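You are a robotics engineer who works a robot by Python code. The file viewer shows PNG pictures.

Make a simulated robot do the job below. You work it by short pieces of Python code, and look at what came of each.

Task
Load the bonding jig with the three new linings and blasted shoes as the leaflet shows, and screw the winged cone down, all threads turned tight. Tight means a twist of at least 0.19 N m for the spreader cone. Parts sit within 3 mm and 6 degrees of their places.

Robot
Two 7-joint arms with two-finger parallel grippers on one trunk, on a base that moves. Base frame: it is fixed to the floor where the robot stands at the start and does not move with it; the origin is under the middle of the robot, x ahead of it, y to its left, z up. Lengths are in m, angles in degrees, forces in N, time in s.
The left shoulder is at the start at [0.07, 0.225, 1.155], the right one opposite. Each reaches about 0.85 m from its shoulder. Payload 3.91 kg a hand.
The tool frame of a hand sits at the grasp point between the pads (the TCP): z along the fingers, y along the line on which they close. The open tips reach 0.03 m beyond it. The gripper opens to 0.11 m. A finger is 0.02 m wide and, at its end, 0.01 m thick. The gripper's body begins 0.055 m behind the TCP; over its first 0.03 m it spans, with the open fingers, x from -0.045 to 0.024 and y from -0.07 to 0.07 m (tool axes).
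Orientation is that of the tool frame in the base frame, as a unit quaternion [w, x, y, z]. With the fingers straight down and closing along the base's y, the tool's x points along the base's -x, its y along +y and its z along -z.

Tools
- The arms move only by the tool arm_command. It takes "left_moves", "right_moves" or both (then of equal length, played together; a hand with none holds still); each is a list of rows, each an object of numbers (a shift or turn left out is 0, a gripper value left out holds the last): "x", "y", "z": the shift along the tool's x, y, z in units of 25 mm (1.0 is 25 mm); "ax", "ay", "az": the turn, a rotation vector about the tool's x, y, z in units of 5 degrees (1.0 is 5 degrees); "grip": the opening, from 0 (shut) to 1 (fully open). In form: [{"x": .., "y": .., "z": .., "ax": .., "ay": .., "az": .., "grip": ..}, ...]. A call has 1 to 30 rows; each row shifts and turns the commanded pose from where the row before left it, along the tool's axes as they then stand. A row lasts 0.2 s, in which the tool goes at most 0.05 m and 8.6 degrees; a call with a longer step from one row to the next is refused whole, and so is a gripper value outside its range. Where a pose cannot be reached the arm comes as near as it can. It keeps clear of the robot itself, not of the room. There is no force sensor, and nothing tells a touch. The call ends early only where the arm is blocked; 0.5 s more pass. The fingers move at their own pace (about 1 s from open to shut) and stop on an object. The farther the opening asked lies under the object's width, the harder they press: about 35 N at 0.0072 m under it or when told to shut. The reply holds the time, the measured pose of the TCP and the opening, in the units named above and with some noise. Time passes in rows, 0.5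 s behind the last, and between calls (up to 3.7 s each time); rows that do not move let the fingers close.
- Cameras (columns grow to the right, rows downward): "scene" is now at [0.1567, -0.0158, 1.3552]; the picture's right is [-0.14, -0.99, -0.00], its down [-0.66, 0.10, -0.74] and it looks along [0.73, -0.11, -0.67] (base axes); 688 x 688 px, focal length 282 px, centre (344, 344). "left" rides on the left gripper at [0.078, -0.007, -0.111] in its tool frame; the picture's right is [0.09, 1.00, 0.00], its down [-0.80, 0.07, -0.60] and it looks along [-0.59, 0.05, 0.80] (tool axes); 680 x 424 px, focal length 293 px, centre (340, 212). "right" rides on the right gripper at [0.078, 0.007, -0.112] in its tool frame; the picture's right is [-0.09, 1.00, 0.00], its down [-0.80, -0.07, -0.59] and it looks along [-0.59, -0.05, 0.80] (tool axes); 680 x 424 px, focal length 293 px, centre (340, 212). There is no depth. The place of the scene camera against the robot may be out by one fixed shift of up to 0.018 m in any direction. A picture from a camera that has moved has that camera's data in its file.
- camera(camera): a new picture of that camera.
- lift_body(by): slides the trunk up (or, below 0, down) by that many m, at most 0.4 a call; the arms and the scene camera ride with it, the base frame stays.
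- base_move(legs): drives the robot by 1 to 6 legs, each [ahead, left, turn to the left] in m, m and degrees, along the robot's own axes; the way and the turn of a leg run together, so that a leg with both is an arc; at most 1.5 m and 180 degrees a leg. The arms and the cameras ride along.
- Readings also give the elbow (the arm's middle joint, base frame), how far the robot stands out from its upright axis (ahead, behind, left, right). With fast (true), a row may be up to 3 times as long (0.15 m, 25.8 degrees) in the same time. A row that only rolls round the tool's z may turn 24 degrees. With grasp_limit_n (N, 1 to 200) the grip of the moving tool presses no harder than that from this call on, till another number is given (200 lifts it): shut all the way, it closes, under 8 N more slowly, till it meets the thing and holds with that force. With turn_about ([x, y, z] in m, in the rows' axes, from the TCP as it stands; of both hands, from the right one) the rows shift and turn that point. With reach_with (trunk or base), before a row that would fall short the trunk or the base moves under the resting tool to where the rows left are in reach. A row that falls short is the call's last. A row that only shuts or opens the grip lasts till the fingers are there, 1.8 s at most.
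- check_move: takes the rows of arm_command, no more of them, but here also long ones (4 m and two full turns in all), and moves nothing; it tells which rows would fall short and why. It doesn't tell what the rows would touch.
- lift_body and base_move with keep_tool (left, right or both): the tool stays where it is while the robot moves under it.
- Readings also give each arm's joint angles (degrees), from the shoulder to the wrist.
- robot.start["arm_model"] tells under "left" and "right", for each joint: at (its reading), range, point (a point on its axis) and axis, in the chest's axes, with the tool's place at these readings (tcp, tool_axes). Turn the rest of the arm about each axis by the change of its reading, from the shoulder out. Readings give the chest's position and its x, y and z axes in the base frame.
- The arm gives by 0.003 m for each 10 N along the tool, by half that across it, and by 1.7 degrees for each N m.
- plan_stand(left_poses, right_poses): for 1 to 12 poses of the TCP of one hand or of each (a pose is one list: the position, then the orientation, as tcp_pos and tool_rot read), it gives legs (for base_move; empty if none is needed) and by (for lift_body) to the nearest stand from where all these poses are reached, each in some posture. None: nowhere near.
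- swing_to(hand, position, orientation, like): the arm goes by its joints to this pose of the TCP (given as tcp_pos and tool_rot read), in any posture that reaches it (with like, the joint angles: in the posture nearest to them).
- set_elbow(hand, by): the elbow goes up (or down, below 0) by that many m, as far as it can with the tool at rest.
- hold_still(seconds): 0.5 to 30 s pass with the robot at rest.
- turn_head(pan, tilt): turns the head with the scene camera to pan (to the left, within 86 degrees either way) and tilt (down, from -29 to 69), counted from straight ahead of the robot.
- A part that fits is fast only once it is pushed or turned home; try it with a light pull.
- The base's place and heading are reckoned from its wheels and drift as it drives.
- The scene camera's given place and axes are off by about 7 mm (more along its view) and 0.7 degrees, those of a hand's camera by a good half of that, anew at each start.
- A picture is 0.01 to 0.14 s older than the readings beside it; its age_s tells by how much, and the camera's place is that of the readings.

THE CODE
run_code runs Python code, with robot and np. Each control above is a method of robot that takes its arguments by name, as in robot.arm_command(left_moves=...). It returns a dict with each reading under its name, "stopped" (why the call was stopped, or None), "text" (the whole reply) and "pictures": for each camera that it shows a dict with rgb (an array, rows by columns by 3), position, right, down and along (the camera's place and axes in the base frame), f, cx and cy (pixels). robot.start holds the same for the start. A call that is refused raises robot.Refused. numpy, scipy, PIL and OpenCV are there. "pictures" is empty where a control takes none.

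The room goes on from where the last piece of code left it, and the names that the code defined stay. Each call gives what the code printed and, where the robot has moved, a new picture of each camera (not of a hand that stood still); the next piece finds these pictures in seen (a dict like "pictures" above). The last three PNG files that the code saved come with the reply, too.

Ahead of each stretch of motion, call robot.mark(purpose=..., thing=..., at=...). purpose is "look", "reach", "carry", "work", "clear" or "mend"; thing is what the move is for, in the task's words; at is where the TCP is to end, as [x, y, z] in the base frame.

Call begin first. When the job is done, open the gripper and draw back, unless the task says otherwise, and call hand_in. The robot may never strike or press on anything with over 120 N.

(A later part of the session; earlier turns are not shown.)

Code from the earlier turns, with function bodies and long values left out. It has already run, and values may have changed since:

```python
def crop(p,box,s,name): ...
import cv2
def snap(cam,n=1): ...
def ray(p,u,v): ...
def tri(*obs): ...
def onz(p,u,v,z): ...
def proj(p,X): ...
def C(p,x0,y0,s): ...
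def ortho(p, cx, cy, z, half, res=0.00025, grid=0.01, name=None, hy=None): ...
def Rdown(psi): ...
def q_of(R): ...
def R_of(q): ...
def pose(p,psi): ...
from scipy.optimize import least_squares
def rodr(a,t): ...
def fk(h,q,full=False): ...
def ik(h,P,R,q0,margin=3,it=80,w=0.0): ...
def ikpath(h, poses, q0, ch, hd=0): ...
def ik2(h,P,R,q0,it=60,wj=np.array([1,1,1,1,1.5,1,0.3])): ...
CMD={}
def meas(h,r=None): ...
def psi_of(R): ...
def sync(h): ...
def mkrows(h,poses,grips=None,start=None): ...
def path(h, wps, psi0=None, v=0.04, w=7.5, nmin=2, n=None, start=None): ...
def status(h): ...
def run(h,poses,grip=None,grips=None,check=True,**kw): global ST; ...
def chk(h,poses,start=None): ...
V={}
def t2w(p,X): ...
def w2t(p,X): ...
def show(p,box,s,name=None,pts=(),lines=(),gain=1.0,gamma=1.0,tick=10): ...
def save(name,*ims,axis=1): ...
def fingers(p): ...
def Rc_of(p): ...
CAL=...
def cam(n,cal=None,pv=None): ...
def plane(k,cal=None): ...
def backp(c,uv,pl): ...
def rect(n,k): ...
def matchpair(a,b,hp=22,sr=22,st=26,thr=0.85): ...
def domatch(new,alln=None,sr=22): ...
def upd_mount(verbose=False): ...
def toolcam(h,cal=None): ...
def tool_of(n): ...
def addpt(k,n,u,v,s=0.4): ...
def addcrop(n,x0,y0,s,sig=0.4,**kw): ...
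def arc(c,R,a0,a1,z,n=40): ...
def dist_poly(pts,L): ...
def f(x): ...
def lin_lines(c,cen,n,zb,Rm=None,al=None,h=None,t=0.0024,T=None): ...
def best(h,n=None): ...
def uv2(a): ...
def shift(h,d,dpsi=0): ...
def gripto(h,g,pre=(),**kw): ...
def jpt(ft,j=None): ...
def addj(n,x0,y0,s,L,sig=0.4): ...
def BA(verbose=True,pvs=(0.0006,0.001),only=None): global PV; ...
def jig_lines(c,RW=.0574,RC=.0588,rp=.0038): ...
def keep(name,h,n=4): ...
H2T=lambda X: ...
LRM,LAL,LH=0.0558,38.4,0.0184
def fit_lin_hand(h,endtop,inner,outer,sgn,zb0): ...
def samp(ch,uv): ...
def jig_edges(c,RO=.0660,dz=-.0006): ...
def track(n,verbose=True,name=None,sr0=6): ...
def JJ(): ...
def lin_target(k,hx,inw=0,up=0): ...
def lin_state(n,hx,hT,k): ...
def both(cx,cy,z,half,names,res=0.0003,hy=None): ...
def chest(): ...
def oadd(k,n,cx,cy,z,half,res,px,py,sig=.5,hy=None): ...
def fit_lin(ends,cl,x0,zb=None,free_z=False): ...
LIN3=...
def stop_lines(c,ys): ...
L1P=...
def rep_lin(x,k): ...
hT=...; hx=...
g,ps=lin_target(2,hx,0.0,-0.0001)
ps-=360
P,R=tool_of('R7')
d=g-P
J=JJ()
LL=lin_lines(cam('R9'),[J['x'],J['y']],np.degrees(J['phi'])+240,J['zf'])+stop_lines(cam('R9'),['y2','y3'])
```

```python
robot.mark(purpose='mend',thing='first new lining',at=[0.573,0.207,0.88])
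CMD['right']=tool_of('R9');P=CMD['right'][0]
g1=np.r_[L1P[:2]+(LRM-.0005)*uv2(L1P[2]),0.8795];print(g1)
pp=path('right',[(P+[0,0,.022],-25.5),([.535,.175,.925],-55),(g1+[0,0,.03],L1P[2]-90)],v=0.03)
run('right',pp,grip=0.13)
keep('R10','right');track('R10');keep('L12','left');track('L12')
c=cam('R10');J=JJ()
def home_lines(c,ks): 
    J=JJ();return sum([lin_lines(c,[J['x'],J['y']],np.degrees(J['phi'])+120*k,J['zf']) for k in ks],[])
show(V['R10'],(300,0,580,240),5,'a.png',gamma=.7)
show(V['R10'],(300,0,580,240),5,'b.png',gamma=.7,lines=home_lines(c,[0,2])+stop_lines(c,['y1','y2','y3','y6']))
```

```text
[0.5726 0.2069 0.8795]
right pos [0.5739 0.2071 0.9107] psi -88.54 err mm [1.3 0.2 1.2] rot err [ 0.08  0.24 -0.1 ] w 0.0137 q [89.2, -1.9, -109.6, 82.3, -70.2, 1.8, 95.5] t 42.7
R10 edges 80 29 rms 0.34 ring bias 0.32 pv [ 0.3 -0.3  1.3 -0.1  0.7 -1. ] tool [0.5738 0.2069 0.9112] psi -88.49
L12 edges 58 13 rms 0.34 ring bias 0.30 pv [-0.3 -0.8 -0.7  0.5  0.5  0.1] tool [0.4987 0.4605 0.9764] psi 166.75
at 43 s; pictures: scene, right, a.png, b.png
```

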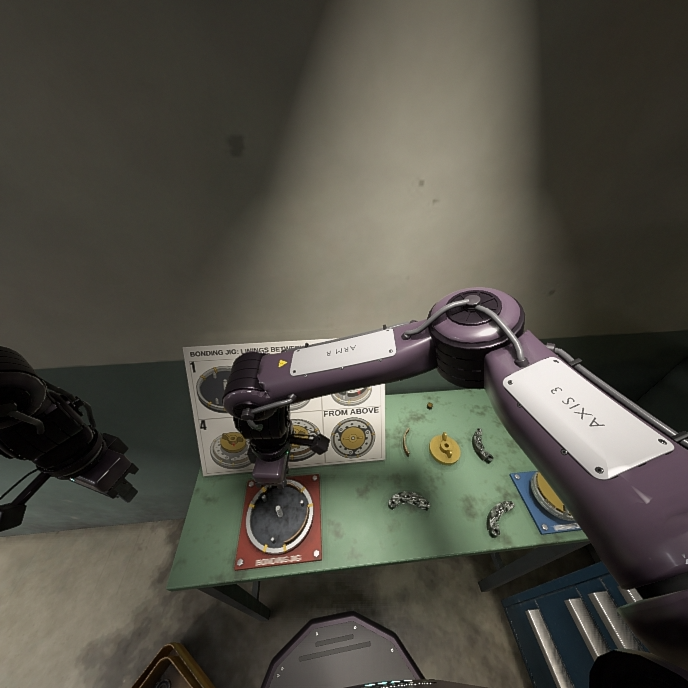

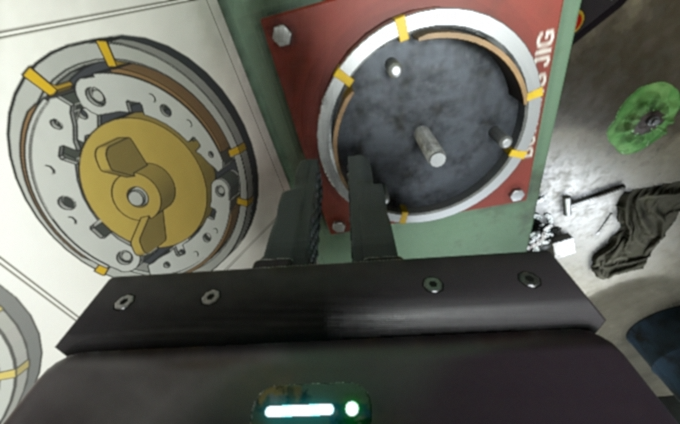

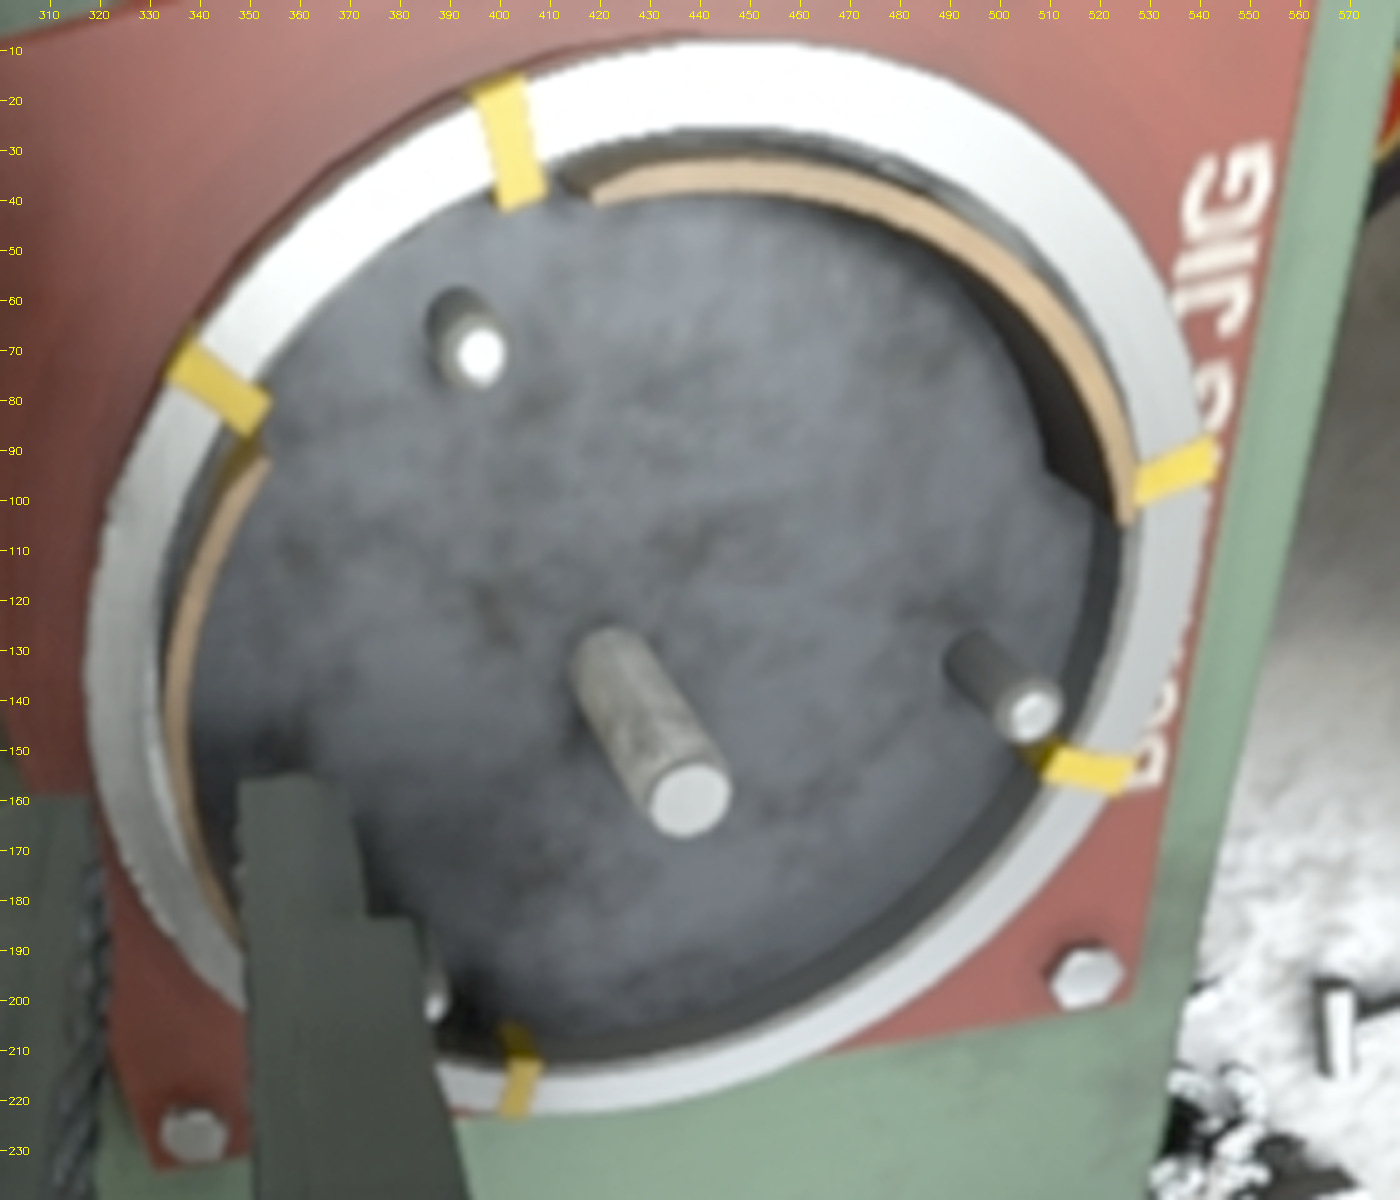

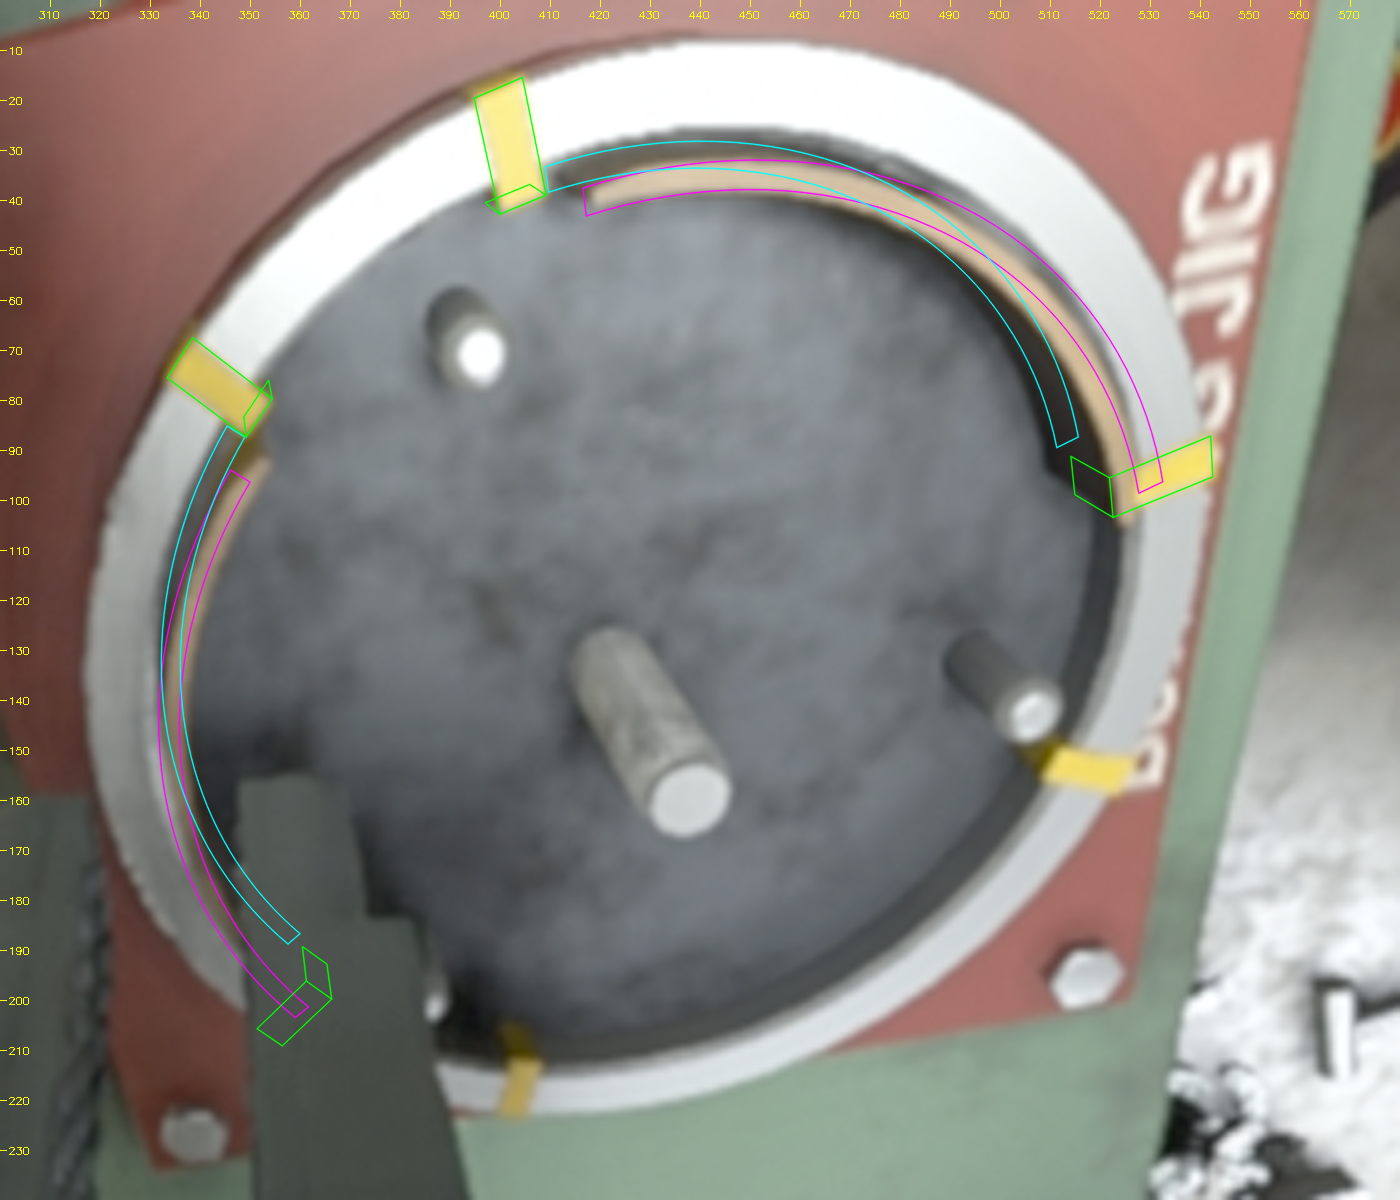

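```python
save('a.png',show(V['R10'],(395,20,435,55),14,gamma=.7,tick=5),show(V['R10'],(500,78,545,113),14,gamma=.6,tick=5),show(V['R10'],(335,70,365,105),14,gamma=.6,tick=5))
save('b.png',show(V['R3'],(295,98,325,133),14,gamma=.6,tick=5),show(V['R3'],(310,205,340,240),14,gamma=.6,tick=5),show(V['L4'],(305,88,335,123),14,gamma=.6,tick=5))
show(V['L7'],(430,110,680,270),6,'c.png',gamma=.8)
```

```text
at 43 s; pictures: a.png, b.png, c.png
```

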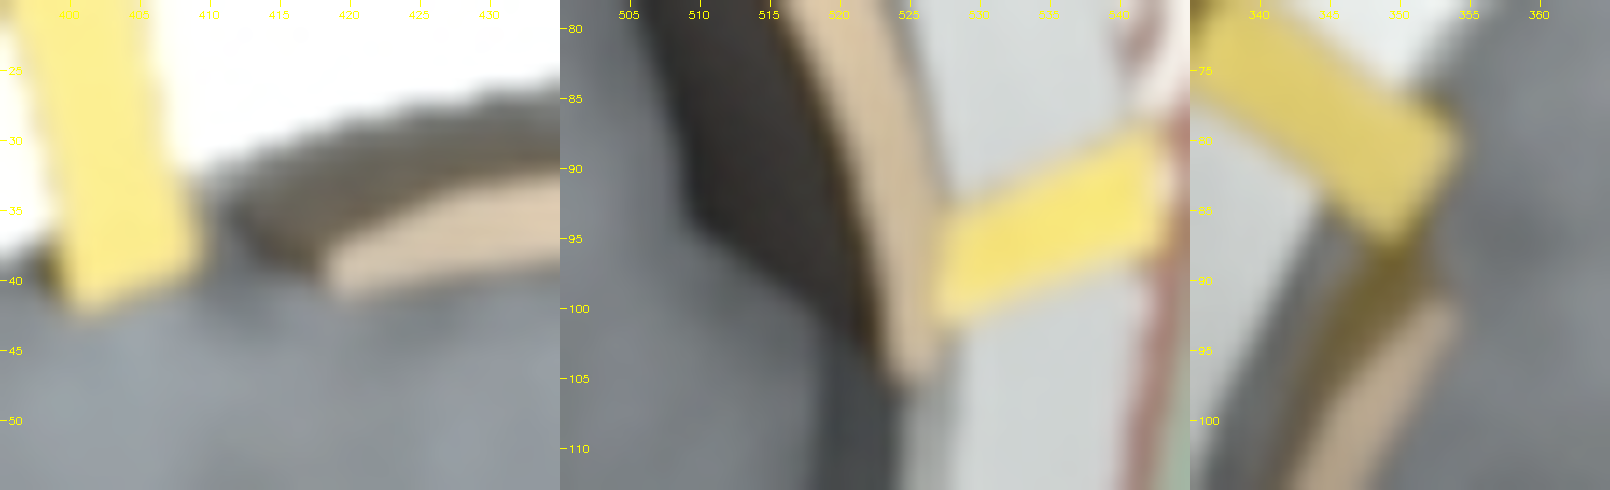

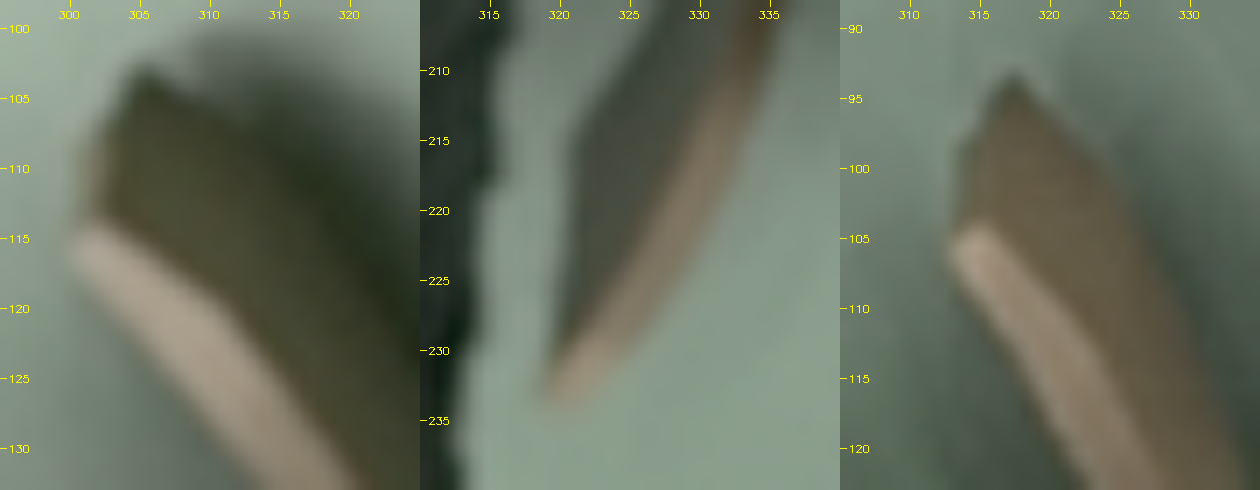

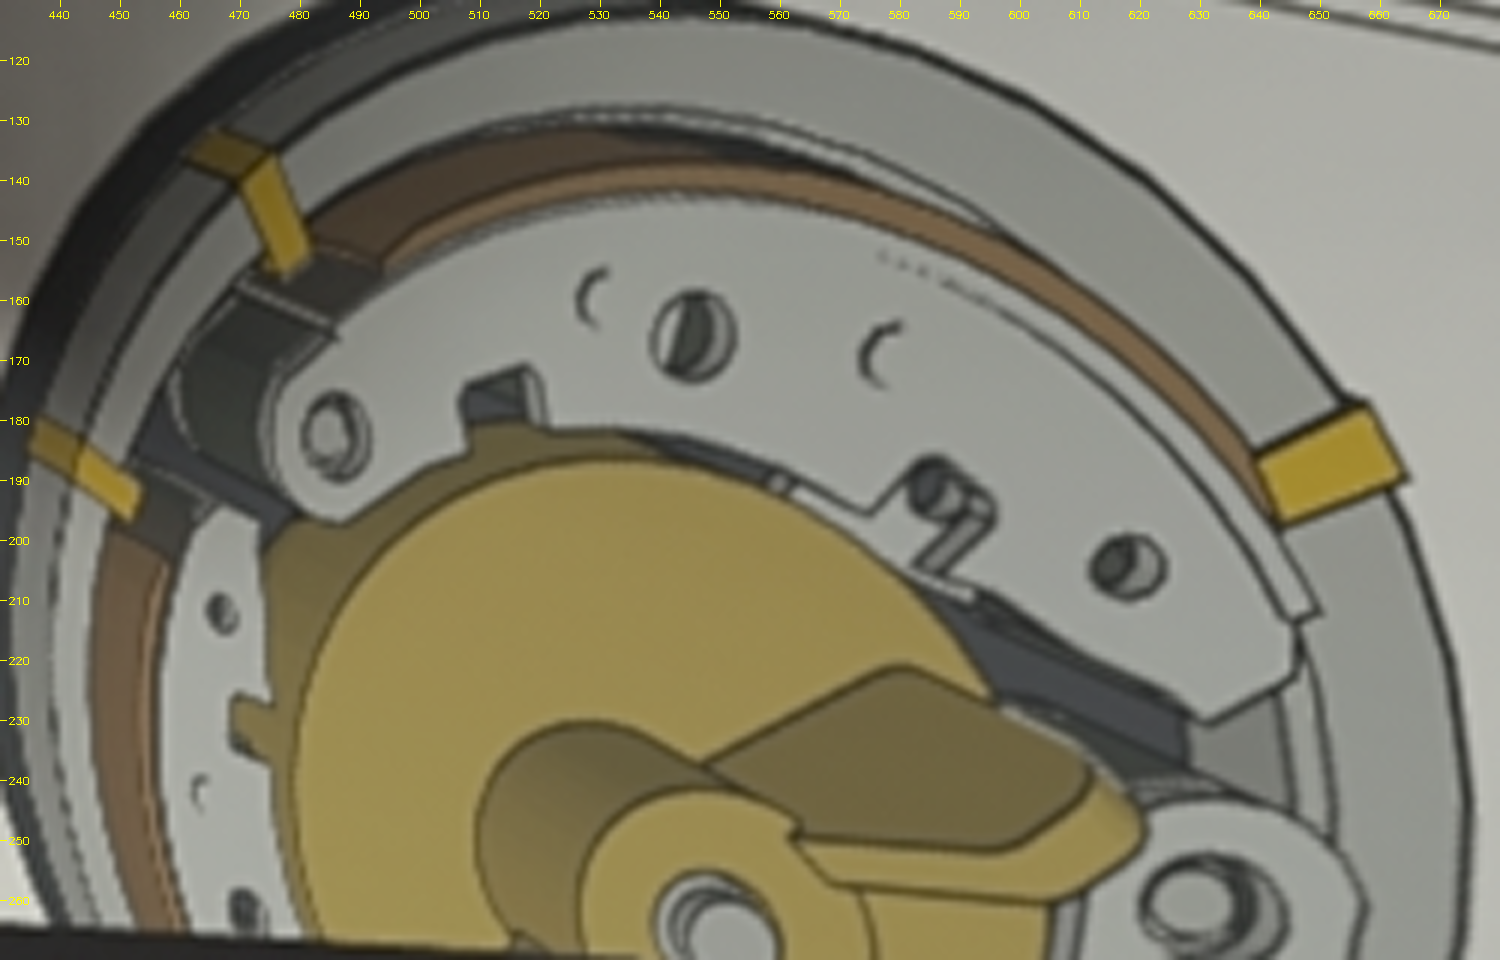

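```python
def band(n,cen,nn,z,Ri,a=(-33,33),m=23,sr=4):
    # inner and outer edge points of the bright tan top face
    c=cam(n);im=cv2.GaussianBlur(V[n]['rgb'].astype(np.float32),(0,0),.5);ch=im[...,0]-im[...,2];I=[];O=[]
    for t in np.linspace(nn+a[0],nn+a[1],m):
        rs=np.arange(Ri-.003,Ri+.0055,.0001);X=np.stack([cen[0]+rs*np.cos(np.radians(t)),cen[1]+rs*np.sin(np.radians(t)),rs*0+z],1)
        uv=proj(c,X);s=samp(ch,uv);k=s.argmax()
        if s[k]<22 or k in(0,len(s)-1):continue
        lo=s[:k].min();hi=s[k:].min()
        if s[k]-lo<14 or s[k]-hi<14:continue
        i=k
        while s[i]>(s[k]+lo)/2:i-=1
        j=k
        while s[j]>(s[k]+hi)/2:j+=1
        I.append((uv[i]+uv[i+1])/2);O.append((uv[j]+uv[j-1])/2)
    return np.array(I),np.array(O)
J=JJ();zt_=J['zf']+.0182
OBS={'R':[('R10',1,1,418.7,41.4),('R10',-1,1,523.3,105.8),('R10',-1,0,509.3,94.3)],
     'F':[('R10',-1,1,354.4,92.6),('R5',-1,1,228.6,67.2),('R5',1,1,134.4,142.3),('R5',1,0,151.3,130.2)],
     'T':[('R3',1,1,299.8,116.4),('R3',-1,1,318.6,233.4),('R3',-1,0,320.5,215)]}
BI={('R','R10'):band('R10',[J['x']+.0015,J['y']+.0005],242,zt_,.0545),('F','R10'):band('R10',L1P[:2],1.6,zt_,.0545,a=(-33,5)),('F','R5'):band('R5',L1P[:2],1.6,zt_,.0545)}
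print({k:len(v[0]) for k,v in BI.items()})
cs={n:cam(n) for n in ['R10','R5','R3']}
def f(x):
    Ri,t,al,h=x[:4];po=dict(R=x[4:7],F=x[7:10],T=x[10:13]);zb=dict(R=J['zf'],F=J['zf'],T=CAL['zt'][0]+x[13]);r=[]
    for k,L in OBS.items():
        for n,s,top,u,v in L:r+=list(proj(cs[n],arc(po[k][:2],Ri,po[k][2]+s*al,0,zb[k]+h*top,1)[0])-[u,v])
    for (k,n),(I,O) in BI.items():
        r+=list(.5*dist_poly(I,proj(cs[n],arc(po[k][:2],Ri,po[k][2]-45,po[k][2]+45,zb[k]+h))))+list(.5*dist_poly(O,proj(cs[n],arc(po[k][:2],Ri+t,po[k][2]-45,po[k][2]+45,zb[k]+h))))
    return np.r_[r,x[13]/.0005]
s=least_squares(f,[.0546,.0024,38.5,.018,J['x'],J['y'],242,*L1P[:3],*LIN3[:3],0],x_scale=[.001,.001,1,.001]+[.001,.001,1]*3+[.001],loss='soft_l1');print(s.x,s.fun.round(1))
LRM=s.x[0]+s.x[1]/2;LAL=s.x[2];LH=s.x[3];LPR=s.x[4:7];LPF=s.x[7:10];rep_lin(LPR,2);rep_lin(LPF,0)
show(V['R10'],(300,0,580,240),5,'b.png',gamma=.7,lines=lin_lines(cs['R10'],LPR[:2],LPR[2],J['zf'],t=s.x[1])+lin_lines(cs['R10'],LPF[:2],LPF[2],J['zf'],t=s.x[1])+jig_lines(cs['R10']),pts=np.vstack(BI[('R','R10')]+BI[('F','R10')]))
```

```text
{('R', 'R10'): 23, ('F', 'R10'): 23, ('F', 'R5'): 23}
[  0.0557   0.0028  37.9745   0.0175   0.5213   0.2062 240.929    0.5165   0.2058   1.5175   0.6055  -0.4034 -76.8914   0.    ] [ 0.  -0.1  0.6 -1.3 -0.5  1.2  0.  -0.3 -0.1 -0.2  0.2  0.1  0.2  0.   0.   0.1  0.2 -0.2 -0.2  0.1 -0.  -0.  -0.1  0.  -0.   0.1  0.   0.1  0.
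  0.1  0.  -0.   0.1  0.1  0.1 -0.1 -0.1 -0.1 -0.1 -0.1 -0.2 -0.1 -0.1  0.4 -0.1 -0.  -0.  -0.1 -0.  -0.1  0.   0.1 -0.1 -0.  -0.1  0.1  0.1  0.2
 -0.   0.   0.   0.1  0.2  0.1  0.1  0.1 -0.1 -0.1 -0.  -0.1 -0.2 -0.1 -0.1 -0.1 -0.1 -0.  -0.  -0.  -0.  -0.  -0.  -0.1 -0.1 -0.2 -0.2 -0.2 -0.2
 -0.2 -0.3  0.5  0.2  0.   0.   0.   0.1  0.1  0.1  0.1  0.1  0.1  0.1  0.1  0.   0.1  0.1  0.  -0.1 -0.1 -0.2 -0.1 -0.2 -0.2 -0.1 -0.1  0.1  0.1
  0.1  0.1  0.1  0.2  0.   0.   0.   0.1  0.2  0.2  0.3  0.3  0.3  0.1  0.2  0.1  0.1  0.1 -0.1  0.2  0.   0.   0.2  0.2  0.1 -0.  -0.  -0.  -0.2
 -0.2 -0.1 -0.2 -0.2 -0.2 -0.2 -0.2 -0.2 -0.2 -0.2 -0.2 -0.2 -0.1  0.1]
r [54.1 54.8 56.4] ang [-41.5  -1.6  37.4] yaw -3.5
r [55.  55.1 56.1] ang [-41.5  -2.   37. ] yaw -2.9
at 43 s; pictures: b.png
```

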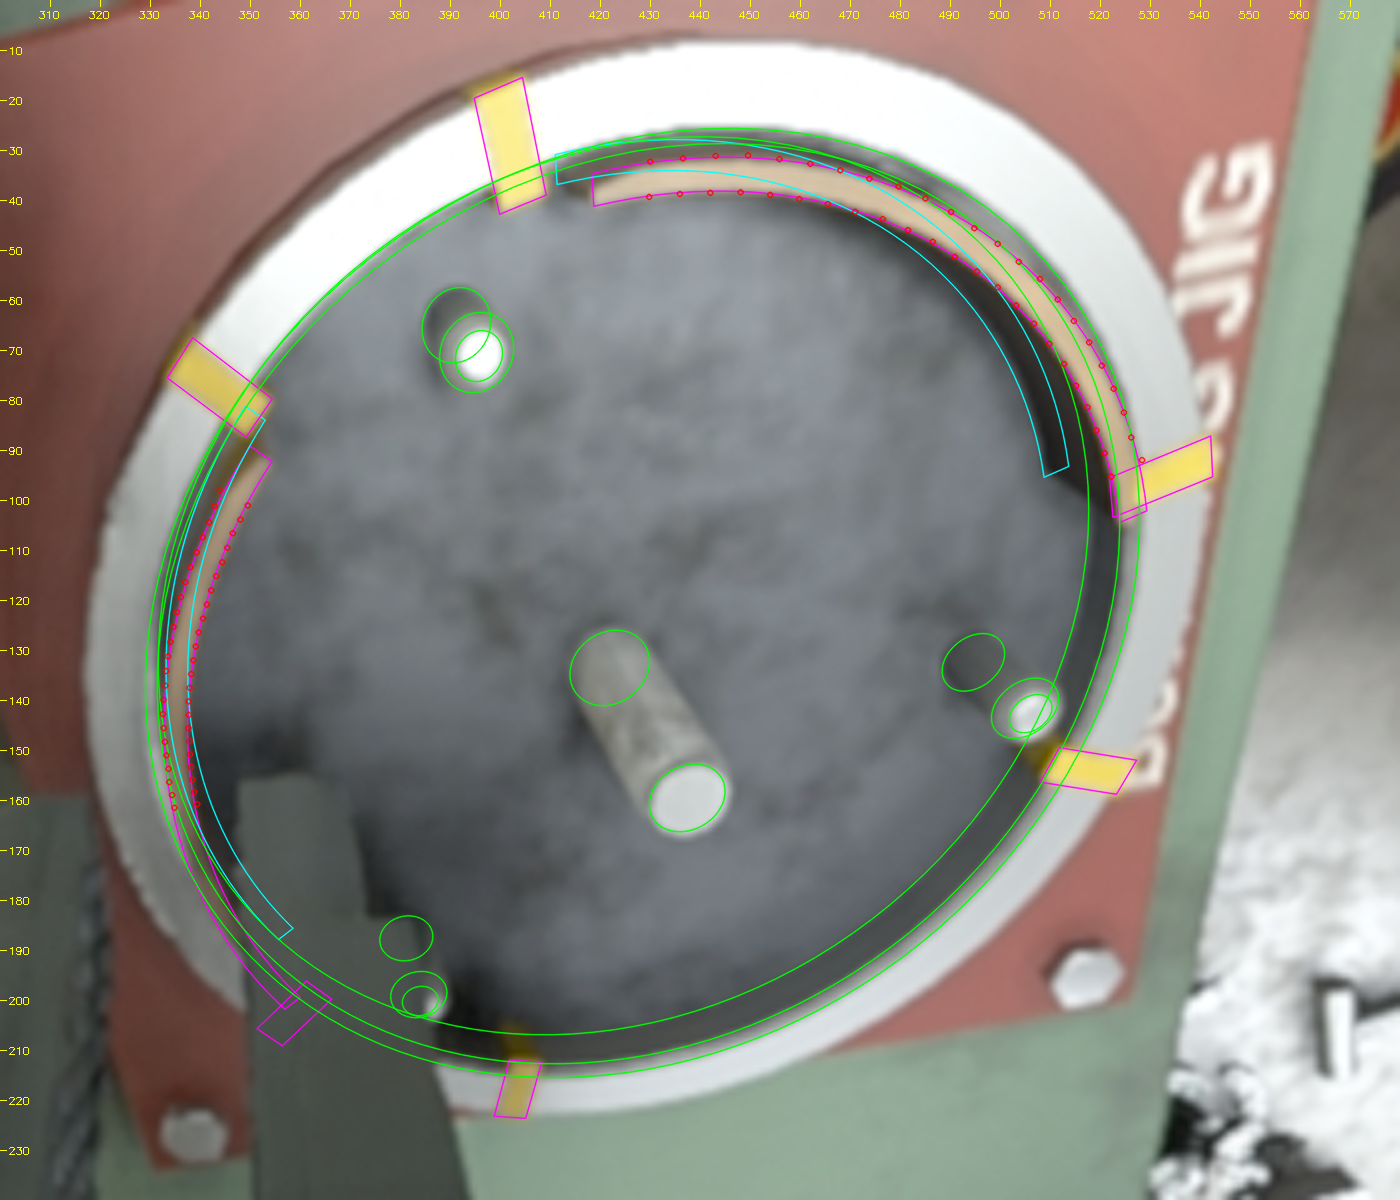

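```python
s=least_squares(lambda y:f(np.r_[.0547,.0026,y]),np.r_[s.x[2:]],x_scale=[1,.001]+[.001,.001,1]*3+[.001],loss='soft_l1');print(s.x,np.abs(s.fun).max())
LRM=.0560;LAL=s.x[0];LH=s.x[1];LPR=s.x[2:5];LPF=s.x[5:8];rep_lin(LPR,2);rep_lin(LPF,0)
CMD['right']=tool_of('R10')
g1=np.r_[LPF[:2]+(LRM-.0005)*uv2(LPF[2]),0.8798];print(g1)
run('right',path('right',[(g1,LPF[2]-90)],v=0.012))
keep('R11','right');track('R11');c=cam('R11')
save('a.png',show(V['R11'],(300,70,400,250),6,gamma=.6,lines=lin_lines(c,LPF[:2],LPF[2],J['zf'])+stop_lines(c,['y1','y6'])),show(V['R11'],(300,70,400,250),6,gamma=.6))
```

```text
[ 38.7105   0.0176   0.5208   0.2051 240.9053   0.5177   0.2057   1.5349   0.6058  -0.4046 -76.89     0.0001] 1.2175970427881424
r [53.9 54.8 56.3] ang [-41.5  -1.6  37.4] yaw -3.5
r [54.9 55.2 55.8] ang [-41.5  -2.1  37. ] yaw -2.9
[0.5732 0.2072 0.8798]
right pos [0.5715 0.2072 0.8793] psi -88.54 err mm [-1.7 -0.  -0.5] rot err [ 0.16 -0.16 -0.08] w 0.0137 q [85.8, -3.1, -112.0, 79.6, -67.6, -0.7, 94.2] t 43.9
R11 edges 62 21 rms 0.34 ring bias 0.04 pv [-0.8  1.3  1.3  0.   0.3 -1.7] tool [0.5723 0.2067 0.8791] psi -88.45
at 44 s; pictures: scene, right, a.png
```

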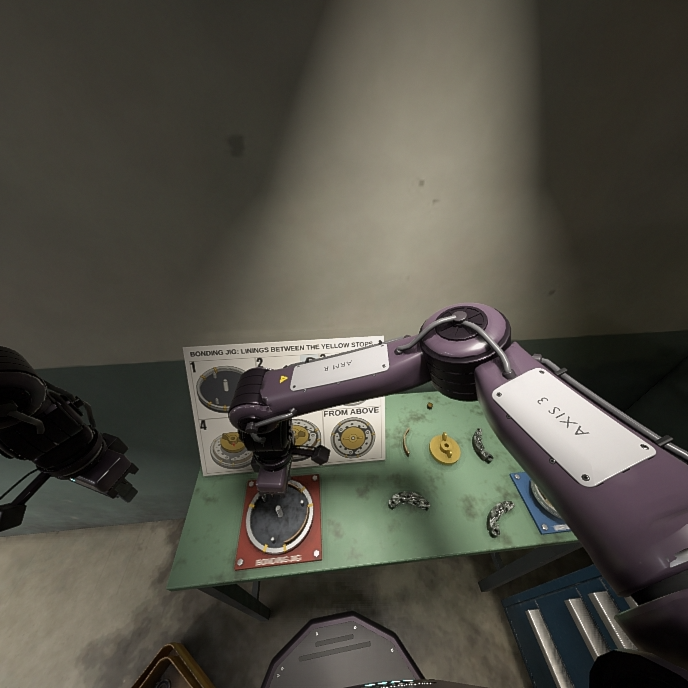

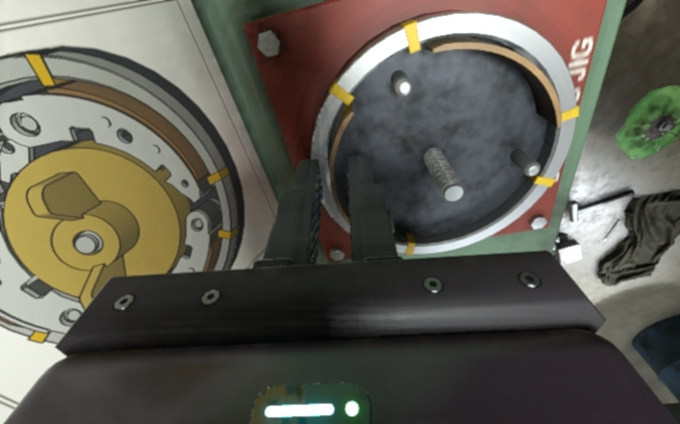

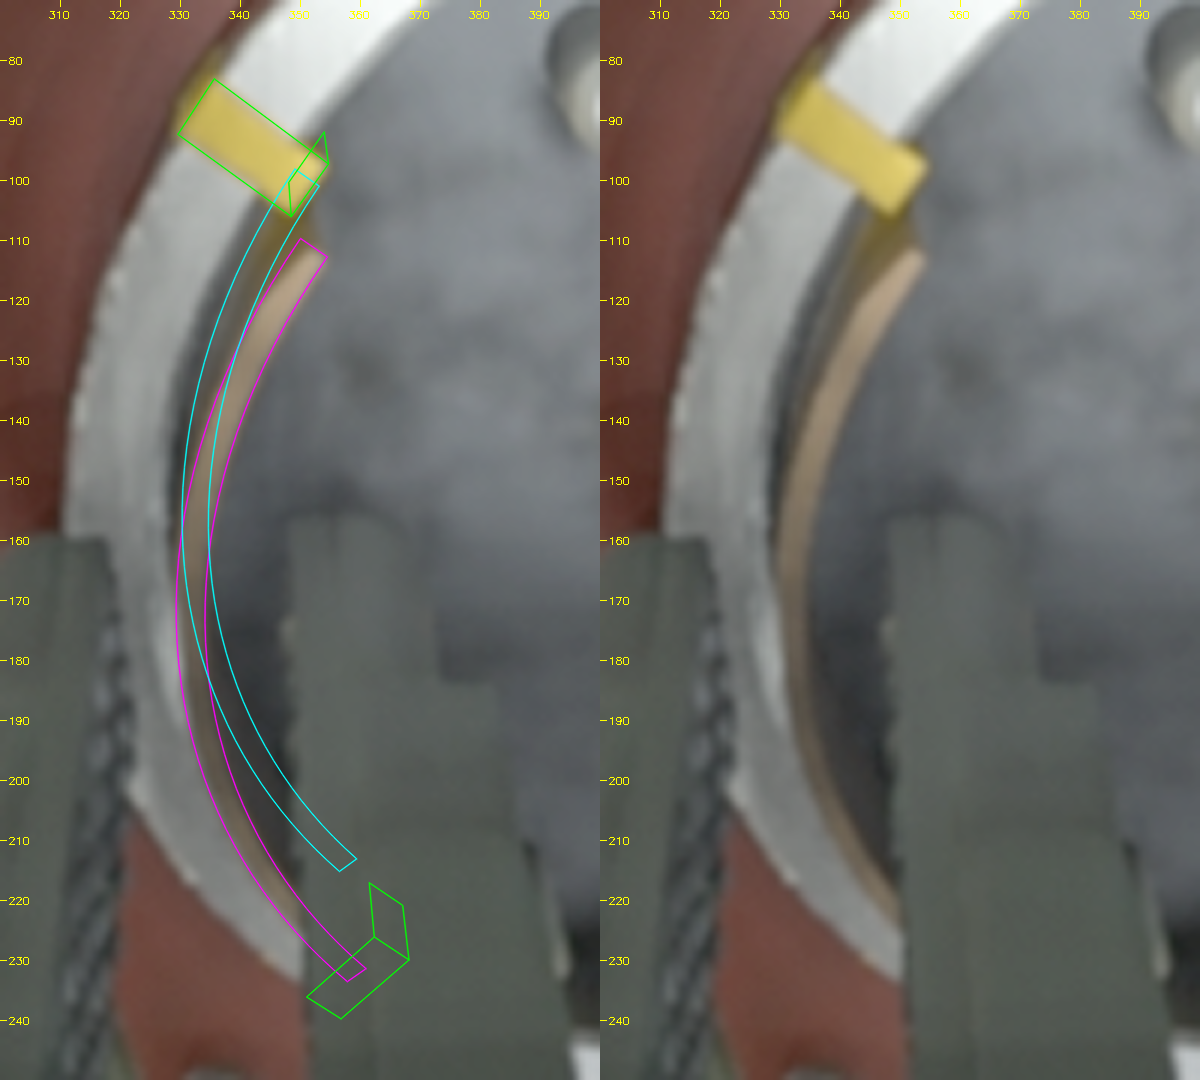

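```python
gripto('right',0.0,grasp_limit_n=10)
keep('R12','right');track('R12');c=cam('R12')
P,R=tool_of('R12');ps=psi_of(R)
hx=np.array([0,-.0555,90,J['zf']-P[2],0]);hT=H2T
lin_state('R12',hx,hT,0)
save('a.png',show(V['R12'],(310,75,380,200),8,gamma=.6,tick=5,lines=lin_lines(toolcam('right'),hx[:2],hx[2],hx[3],T=hT,t=.0026)+stop_lines(c,['y1'])),show(V['R12'],(310,75,380,200),8,gamma=.6,tick=5))
```

```text
right pos [0.5721 0.208  0.8789] psi -88.38 err mm [-1.1  0.8 -0.9] rot err [-0.08 -0.08  0.09] w 0.002 q [85.8, -3.2, -112.0, 79.2, -67.8, -0.4, 94.0] t 45.1
R12 edges 59 18 rms 0.46 ring bias 0.05 pv [-0.   0.6 -0.3 -0.2  0.2 -0.5] tool [0.5728 0.2069 0.8794] psi -88.48
lining bottom: r [55.  55.  55.4] ang [-42.   -2.6  36.8] above floor [ 0.1  0.  -0.1]
at 45 s; pictures: scene, right, a.png
```

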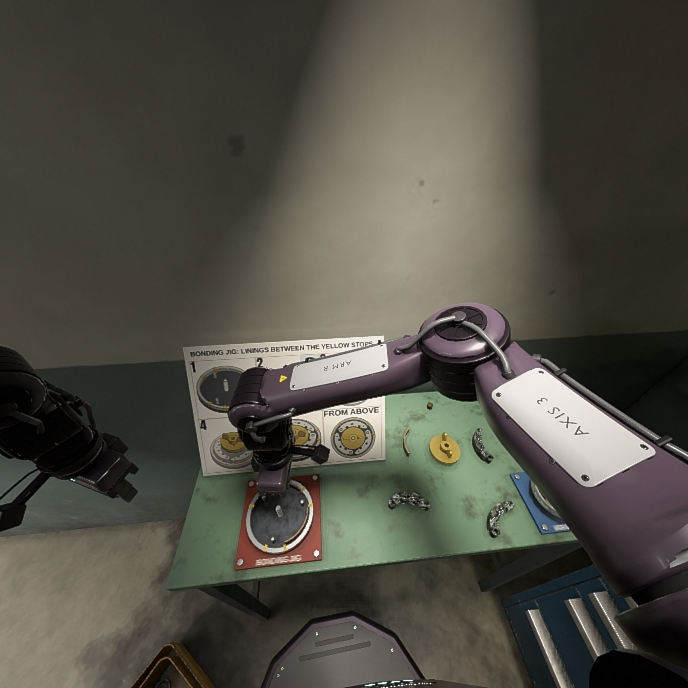

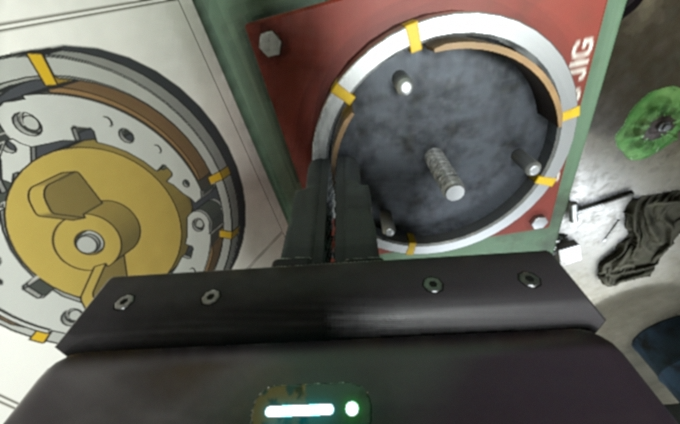

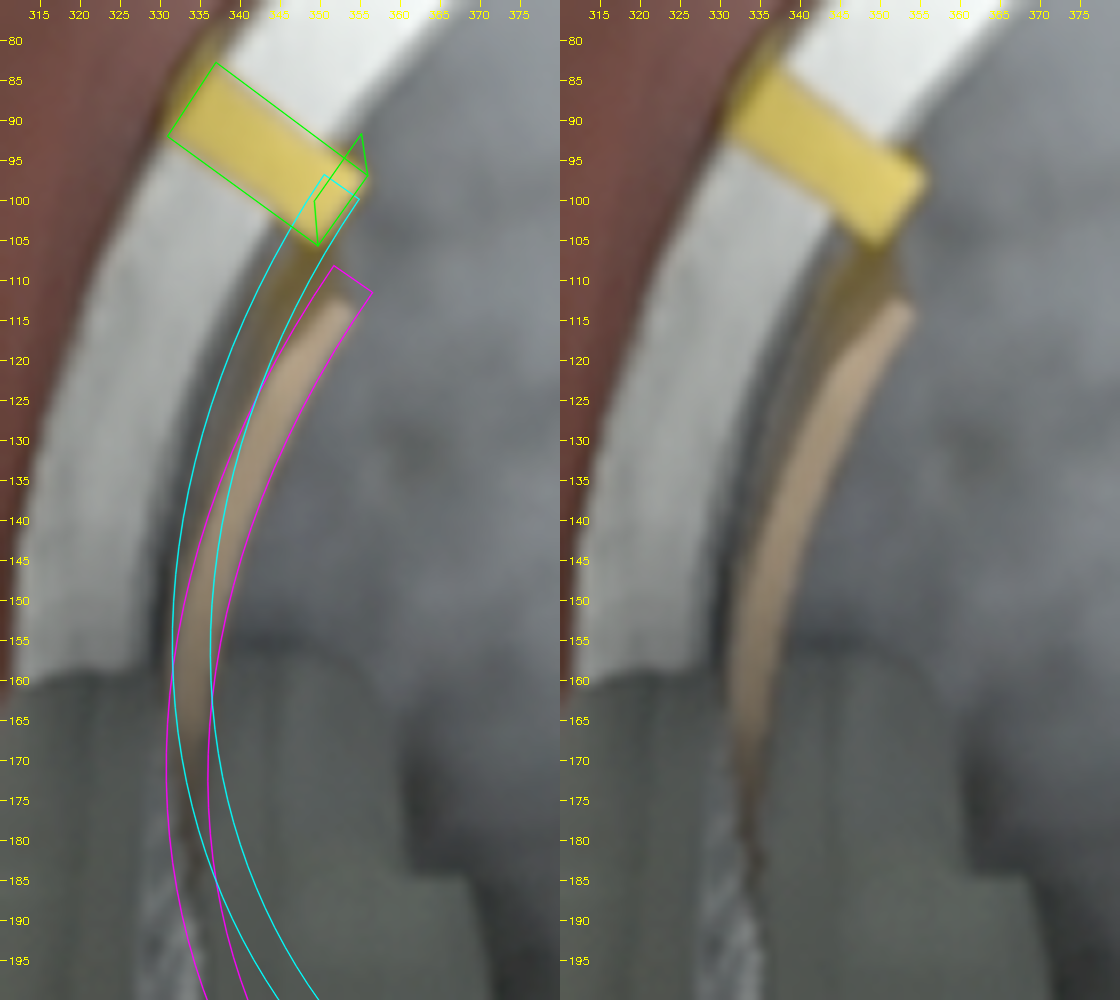

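```python
hx[2]=91.75;lin_state('R12',hx,hT,0)
CMD['right']=tool_of('R12')
g,ps=lin_target(0,hx,-0.0003,0.0);print(g,ps)
gm,_=lin_target(0,hx,0.0009,0.0)
run('right',[(gm,Rdown(ps)),(g,Rdown(ps))])
keep('R13','right');track('R13');c=cam('R13');lin_state('R13',hx,hT,0)
save('a.png',show(V['R13'],(310,75,380,200),8,gamma=.6,tick=5,lines=lin_lines(toolcam('right'),hx[:2],hx[2],hx[3],T=hT,t=.0026)+stop_lines(c,['y1'])),show(V['R13'],(310,75,380,200),8,gamma=.6,tick=5))
keep('L13','left');track('L13')
save('b.png',show(V['L13'],(50,190,150,240),12,gamma=.6,tick=5,lines=home_lines(cam('L13'),[0])+stop_lines(cam('L13'),['y1','y6'])),show(V['L13'],(50,190,150,240),12,gamma=.6,tick=5),axis=0)
```

```text
lining bottom: r [55.  55.  55.4] ang [-40.2  -0.8  38.5] above floor [ 0.1 -0.  -0.1]
[0.5743 0.2076 0.8794] -87.35458219034668
right pos [0.5721 0.208  0.8792] psi -87.25 err mm [-2.2  0.4 -0.2] rot err [0.32 0.01 0.11] w 0.0024 q [85.9, -2.9, -112.1, 79.7, -67.3, -0.5, 93.0] t 45.8
R13 edges 58 17 rms 0.29 ring bias -0.01 pv [ 0.1  0.3  0.7 -0.3  0.  -1.4] tool [0.5729 0.2068 0.8794] psi -87.39
lining bottom: r [55.4 54.9 54.9] ang [-39.8  -0.4  39.1] above floor [-0.1  0.1  0.3]
L13 edges 47 5 rms 0.24 ring bias 0.25 pv [-0.4 -0.5 -0.4  0.7  0.2 -0.2] tool [0.4985 0.4609 0.9767] psi 166.73
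at 46 s; pictures: scene, a.png, b.png
```

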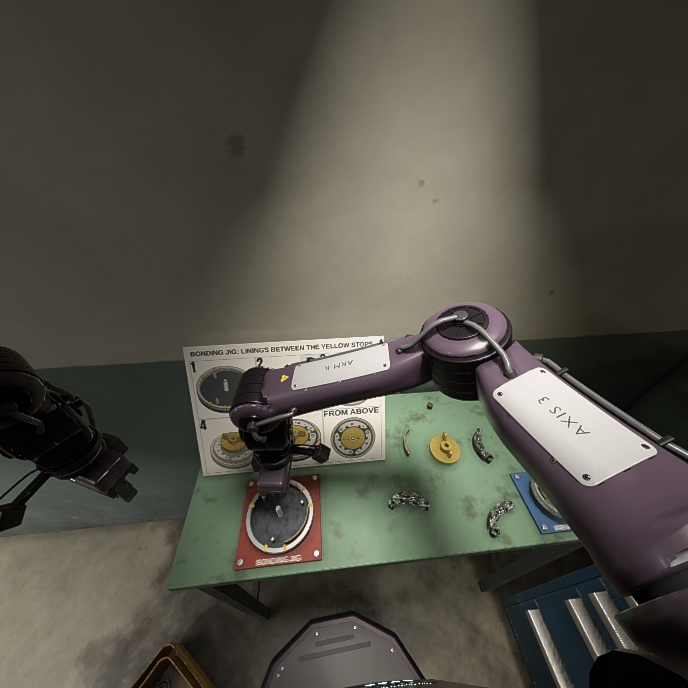

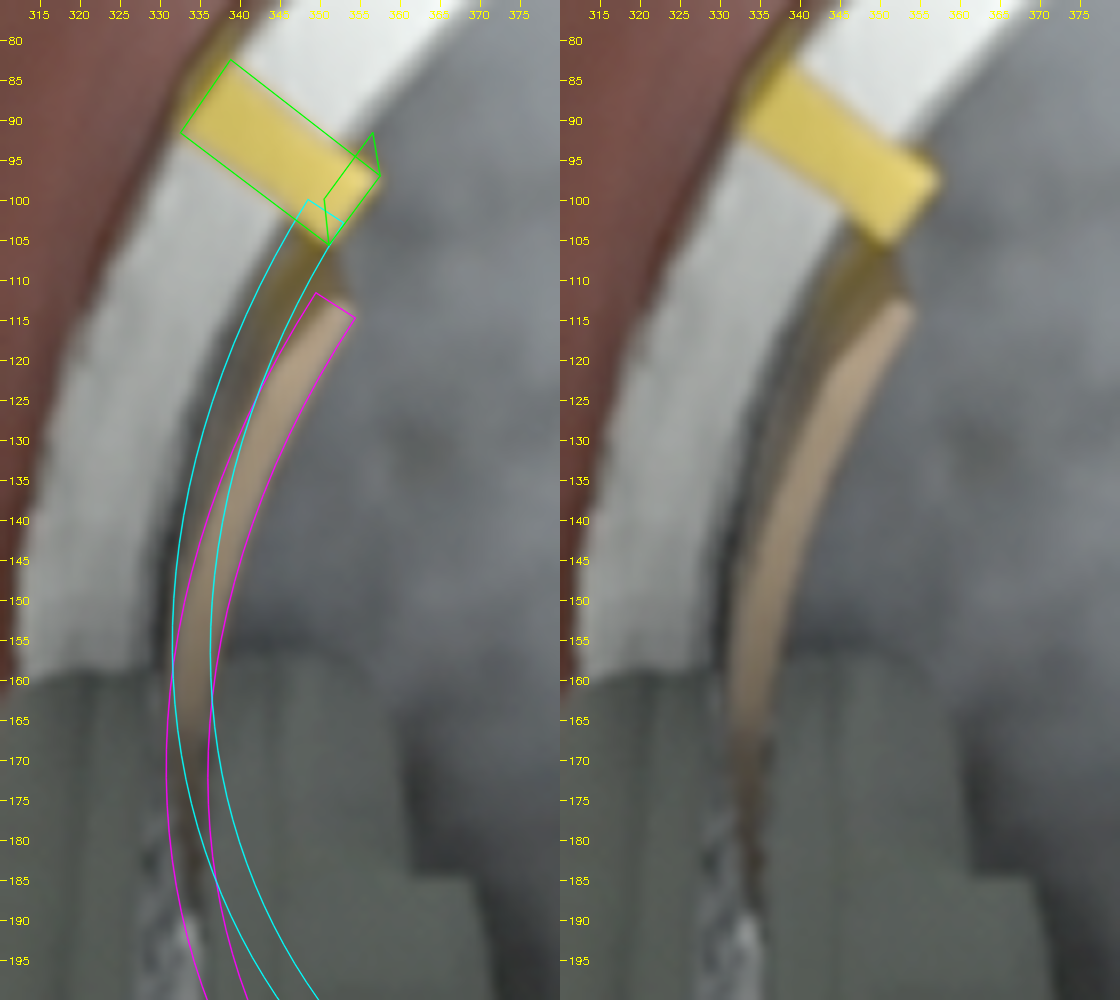

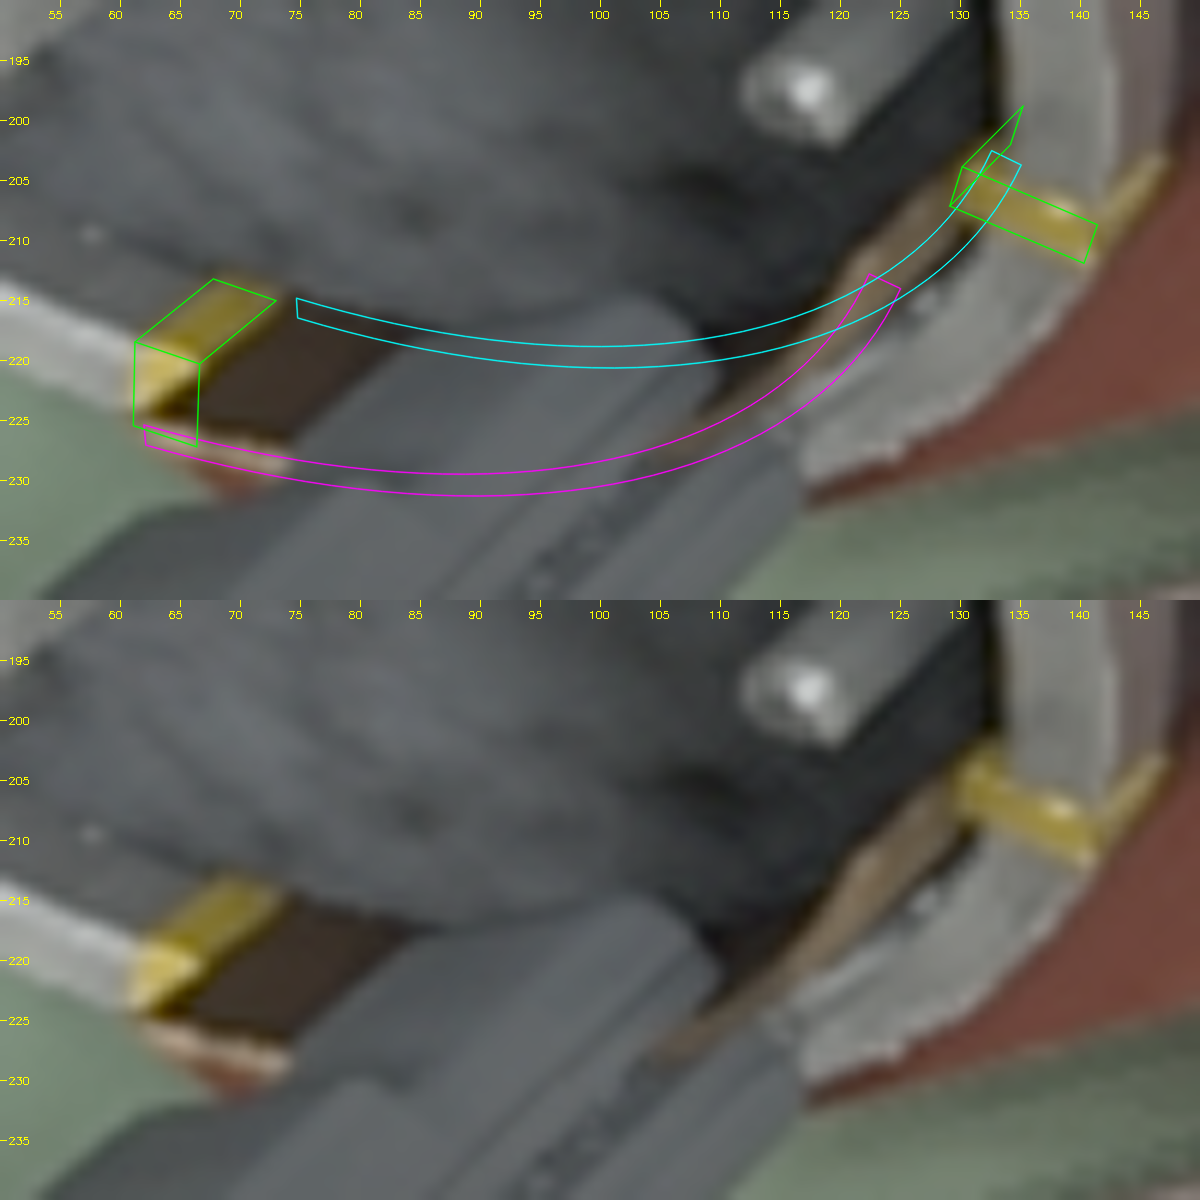

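```python
run('right',[shift('right',[0.0011,0.0002,0])])
keep('R14','right');track('R14');c=cam('R14');lin_state('R14',hx,hT,0)
save('a.png',show(V['R14'],(310,75,380,200),8,gamma=.6,tick=5,lines=lin_lines(toolcam('right'),hx[:2],hx[2],hx[3],T=hT,t=.0026)+stop_lines(c,['y1'])),show(V['R14'],(310,75,380,200),8,gamma=.6,tick=5))
keep('L14','left');track('L14')
save('b.png',show(V['L14'],(50,190,150,240),12,gamma=.6,tick=5,lines=home_lines(cam('L14'),[0])+stop_lines(cam('L14'),['y1','y6'])),show(V['L14'],(50,190,150,240),12,gamma=.6,tick=5),axis=0)
```

```text
right pos [0.5745 0.2078 0.8798] psi -87.49 err mm [-0.9  0.   0.4] rot err [ 0.25 -0.08 -0.13] w 0.0023 q [85.9, -2.9, -112.1, 79.2, -67.3, -0.3, 92.7] t 46.3
R14 edges 57 16 rms 0.31 ring bias -0.05 pv [-0.6  1.3  1.4 -0.1 -0.  -2.2] tool [0.5749 0.2071 0.8795] psi -87.46
lining bottom: r [56.8 56.8 56.5] ang [-38.5  -0.3  37.9] above floor [0.  0.2 0.4]
L14 edges 49 5 rms 0.21 ring bias 0.18 pv [-0.5 -0.5 -0.4  0.5  0.1 -0.4] tool [0.4985 0.4609 0.9767] psi 166.73
at 46 s; pictures: scene, a.png, b.png
```

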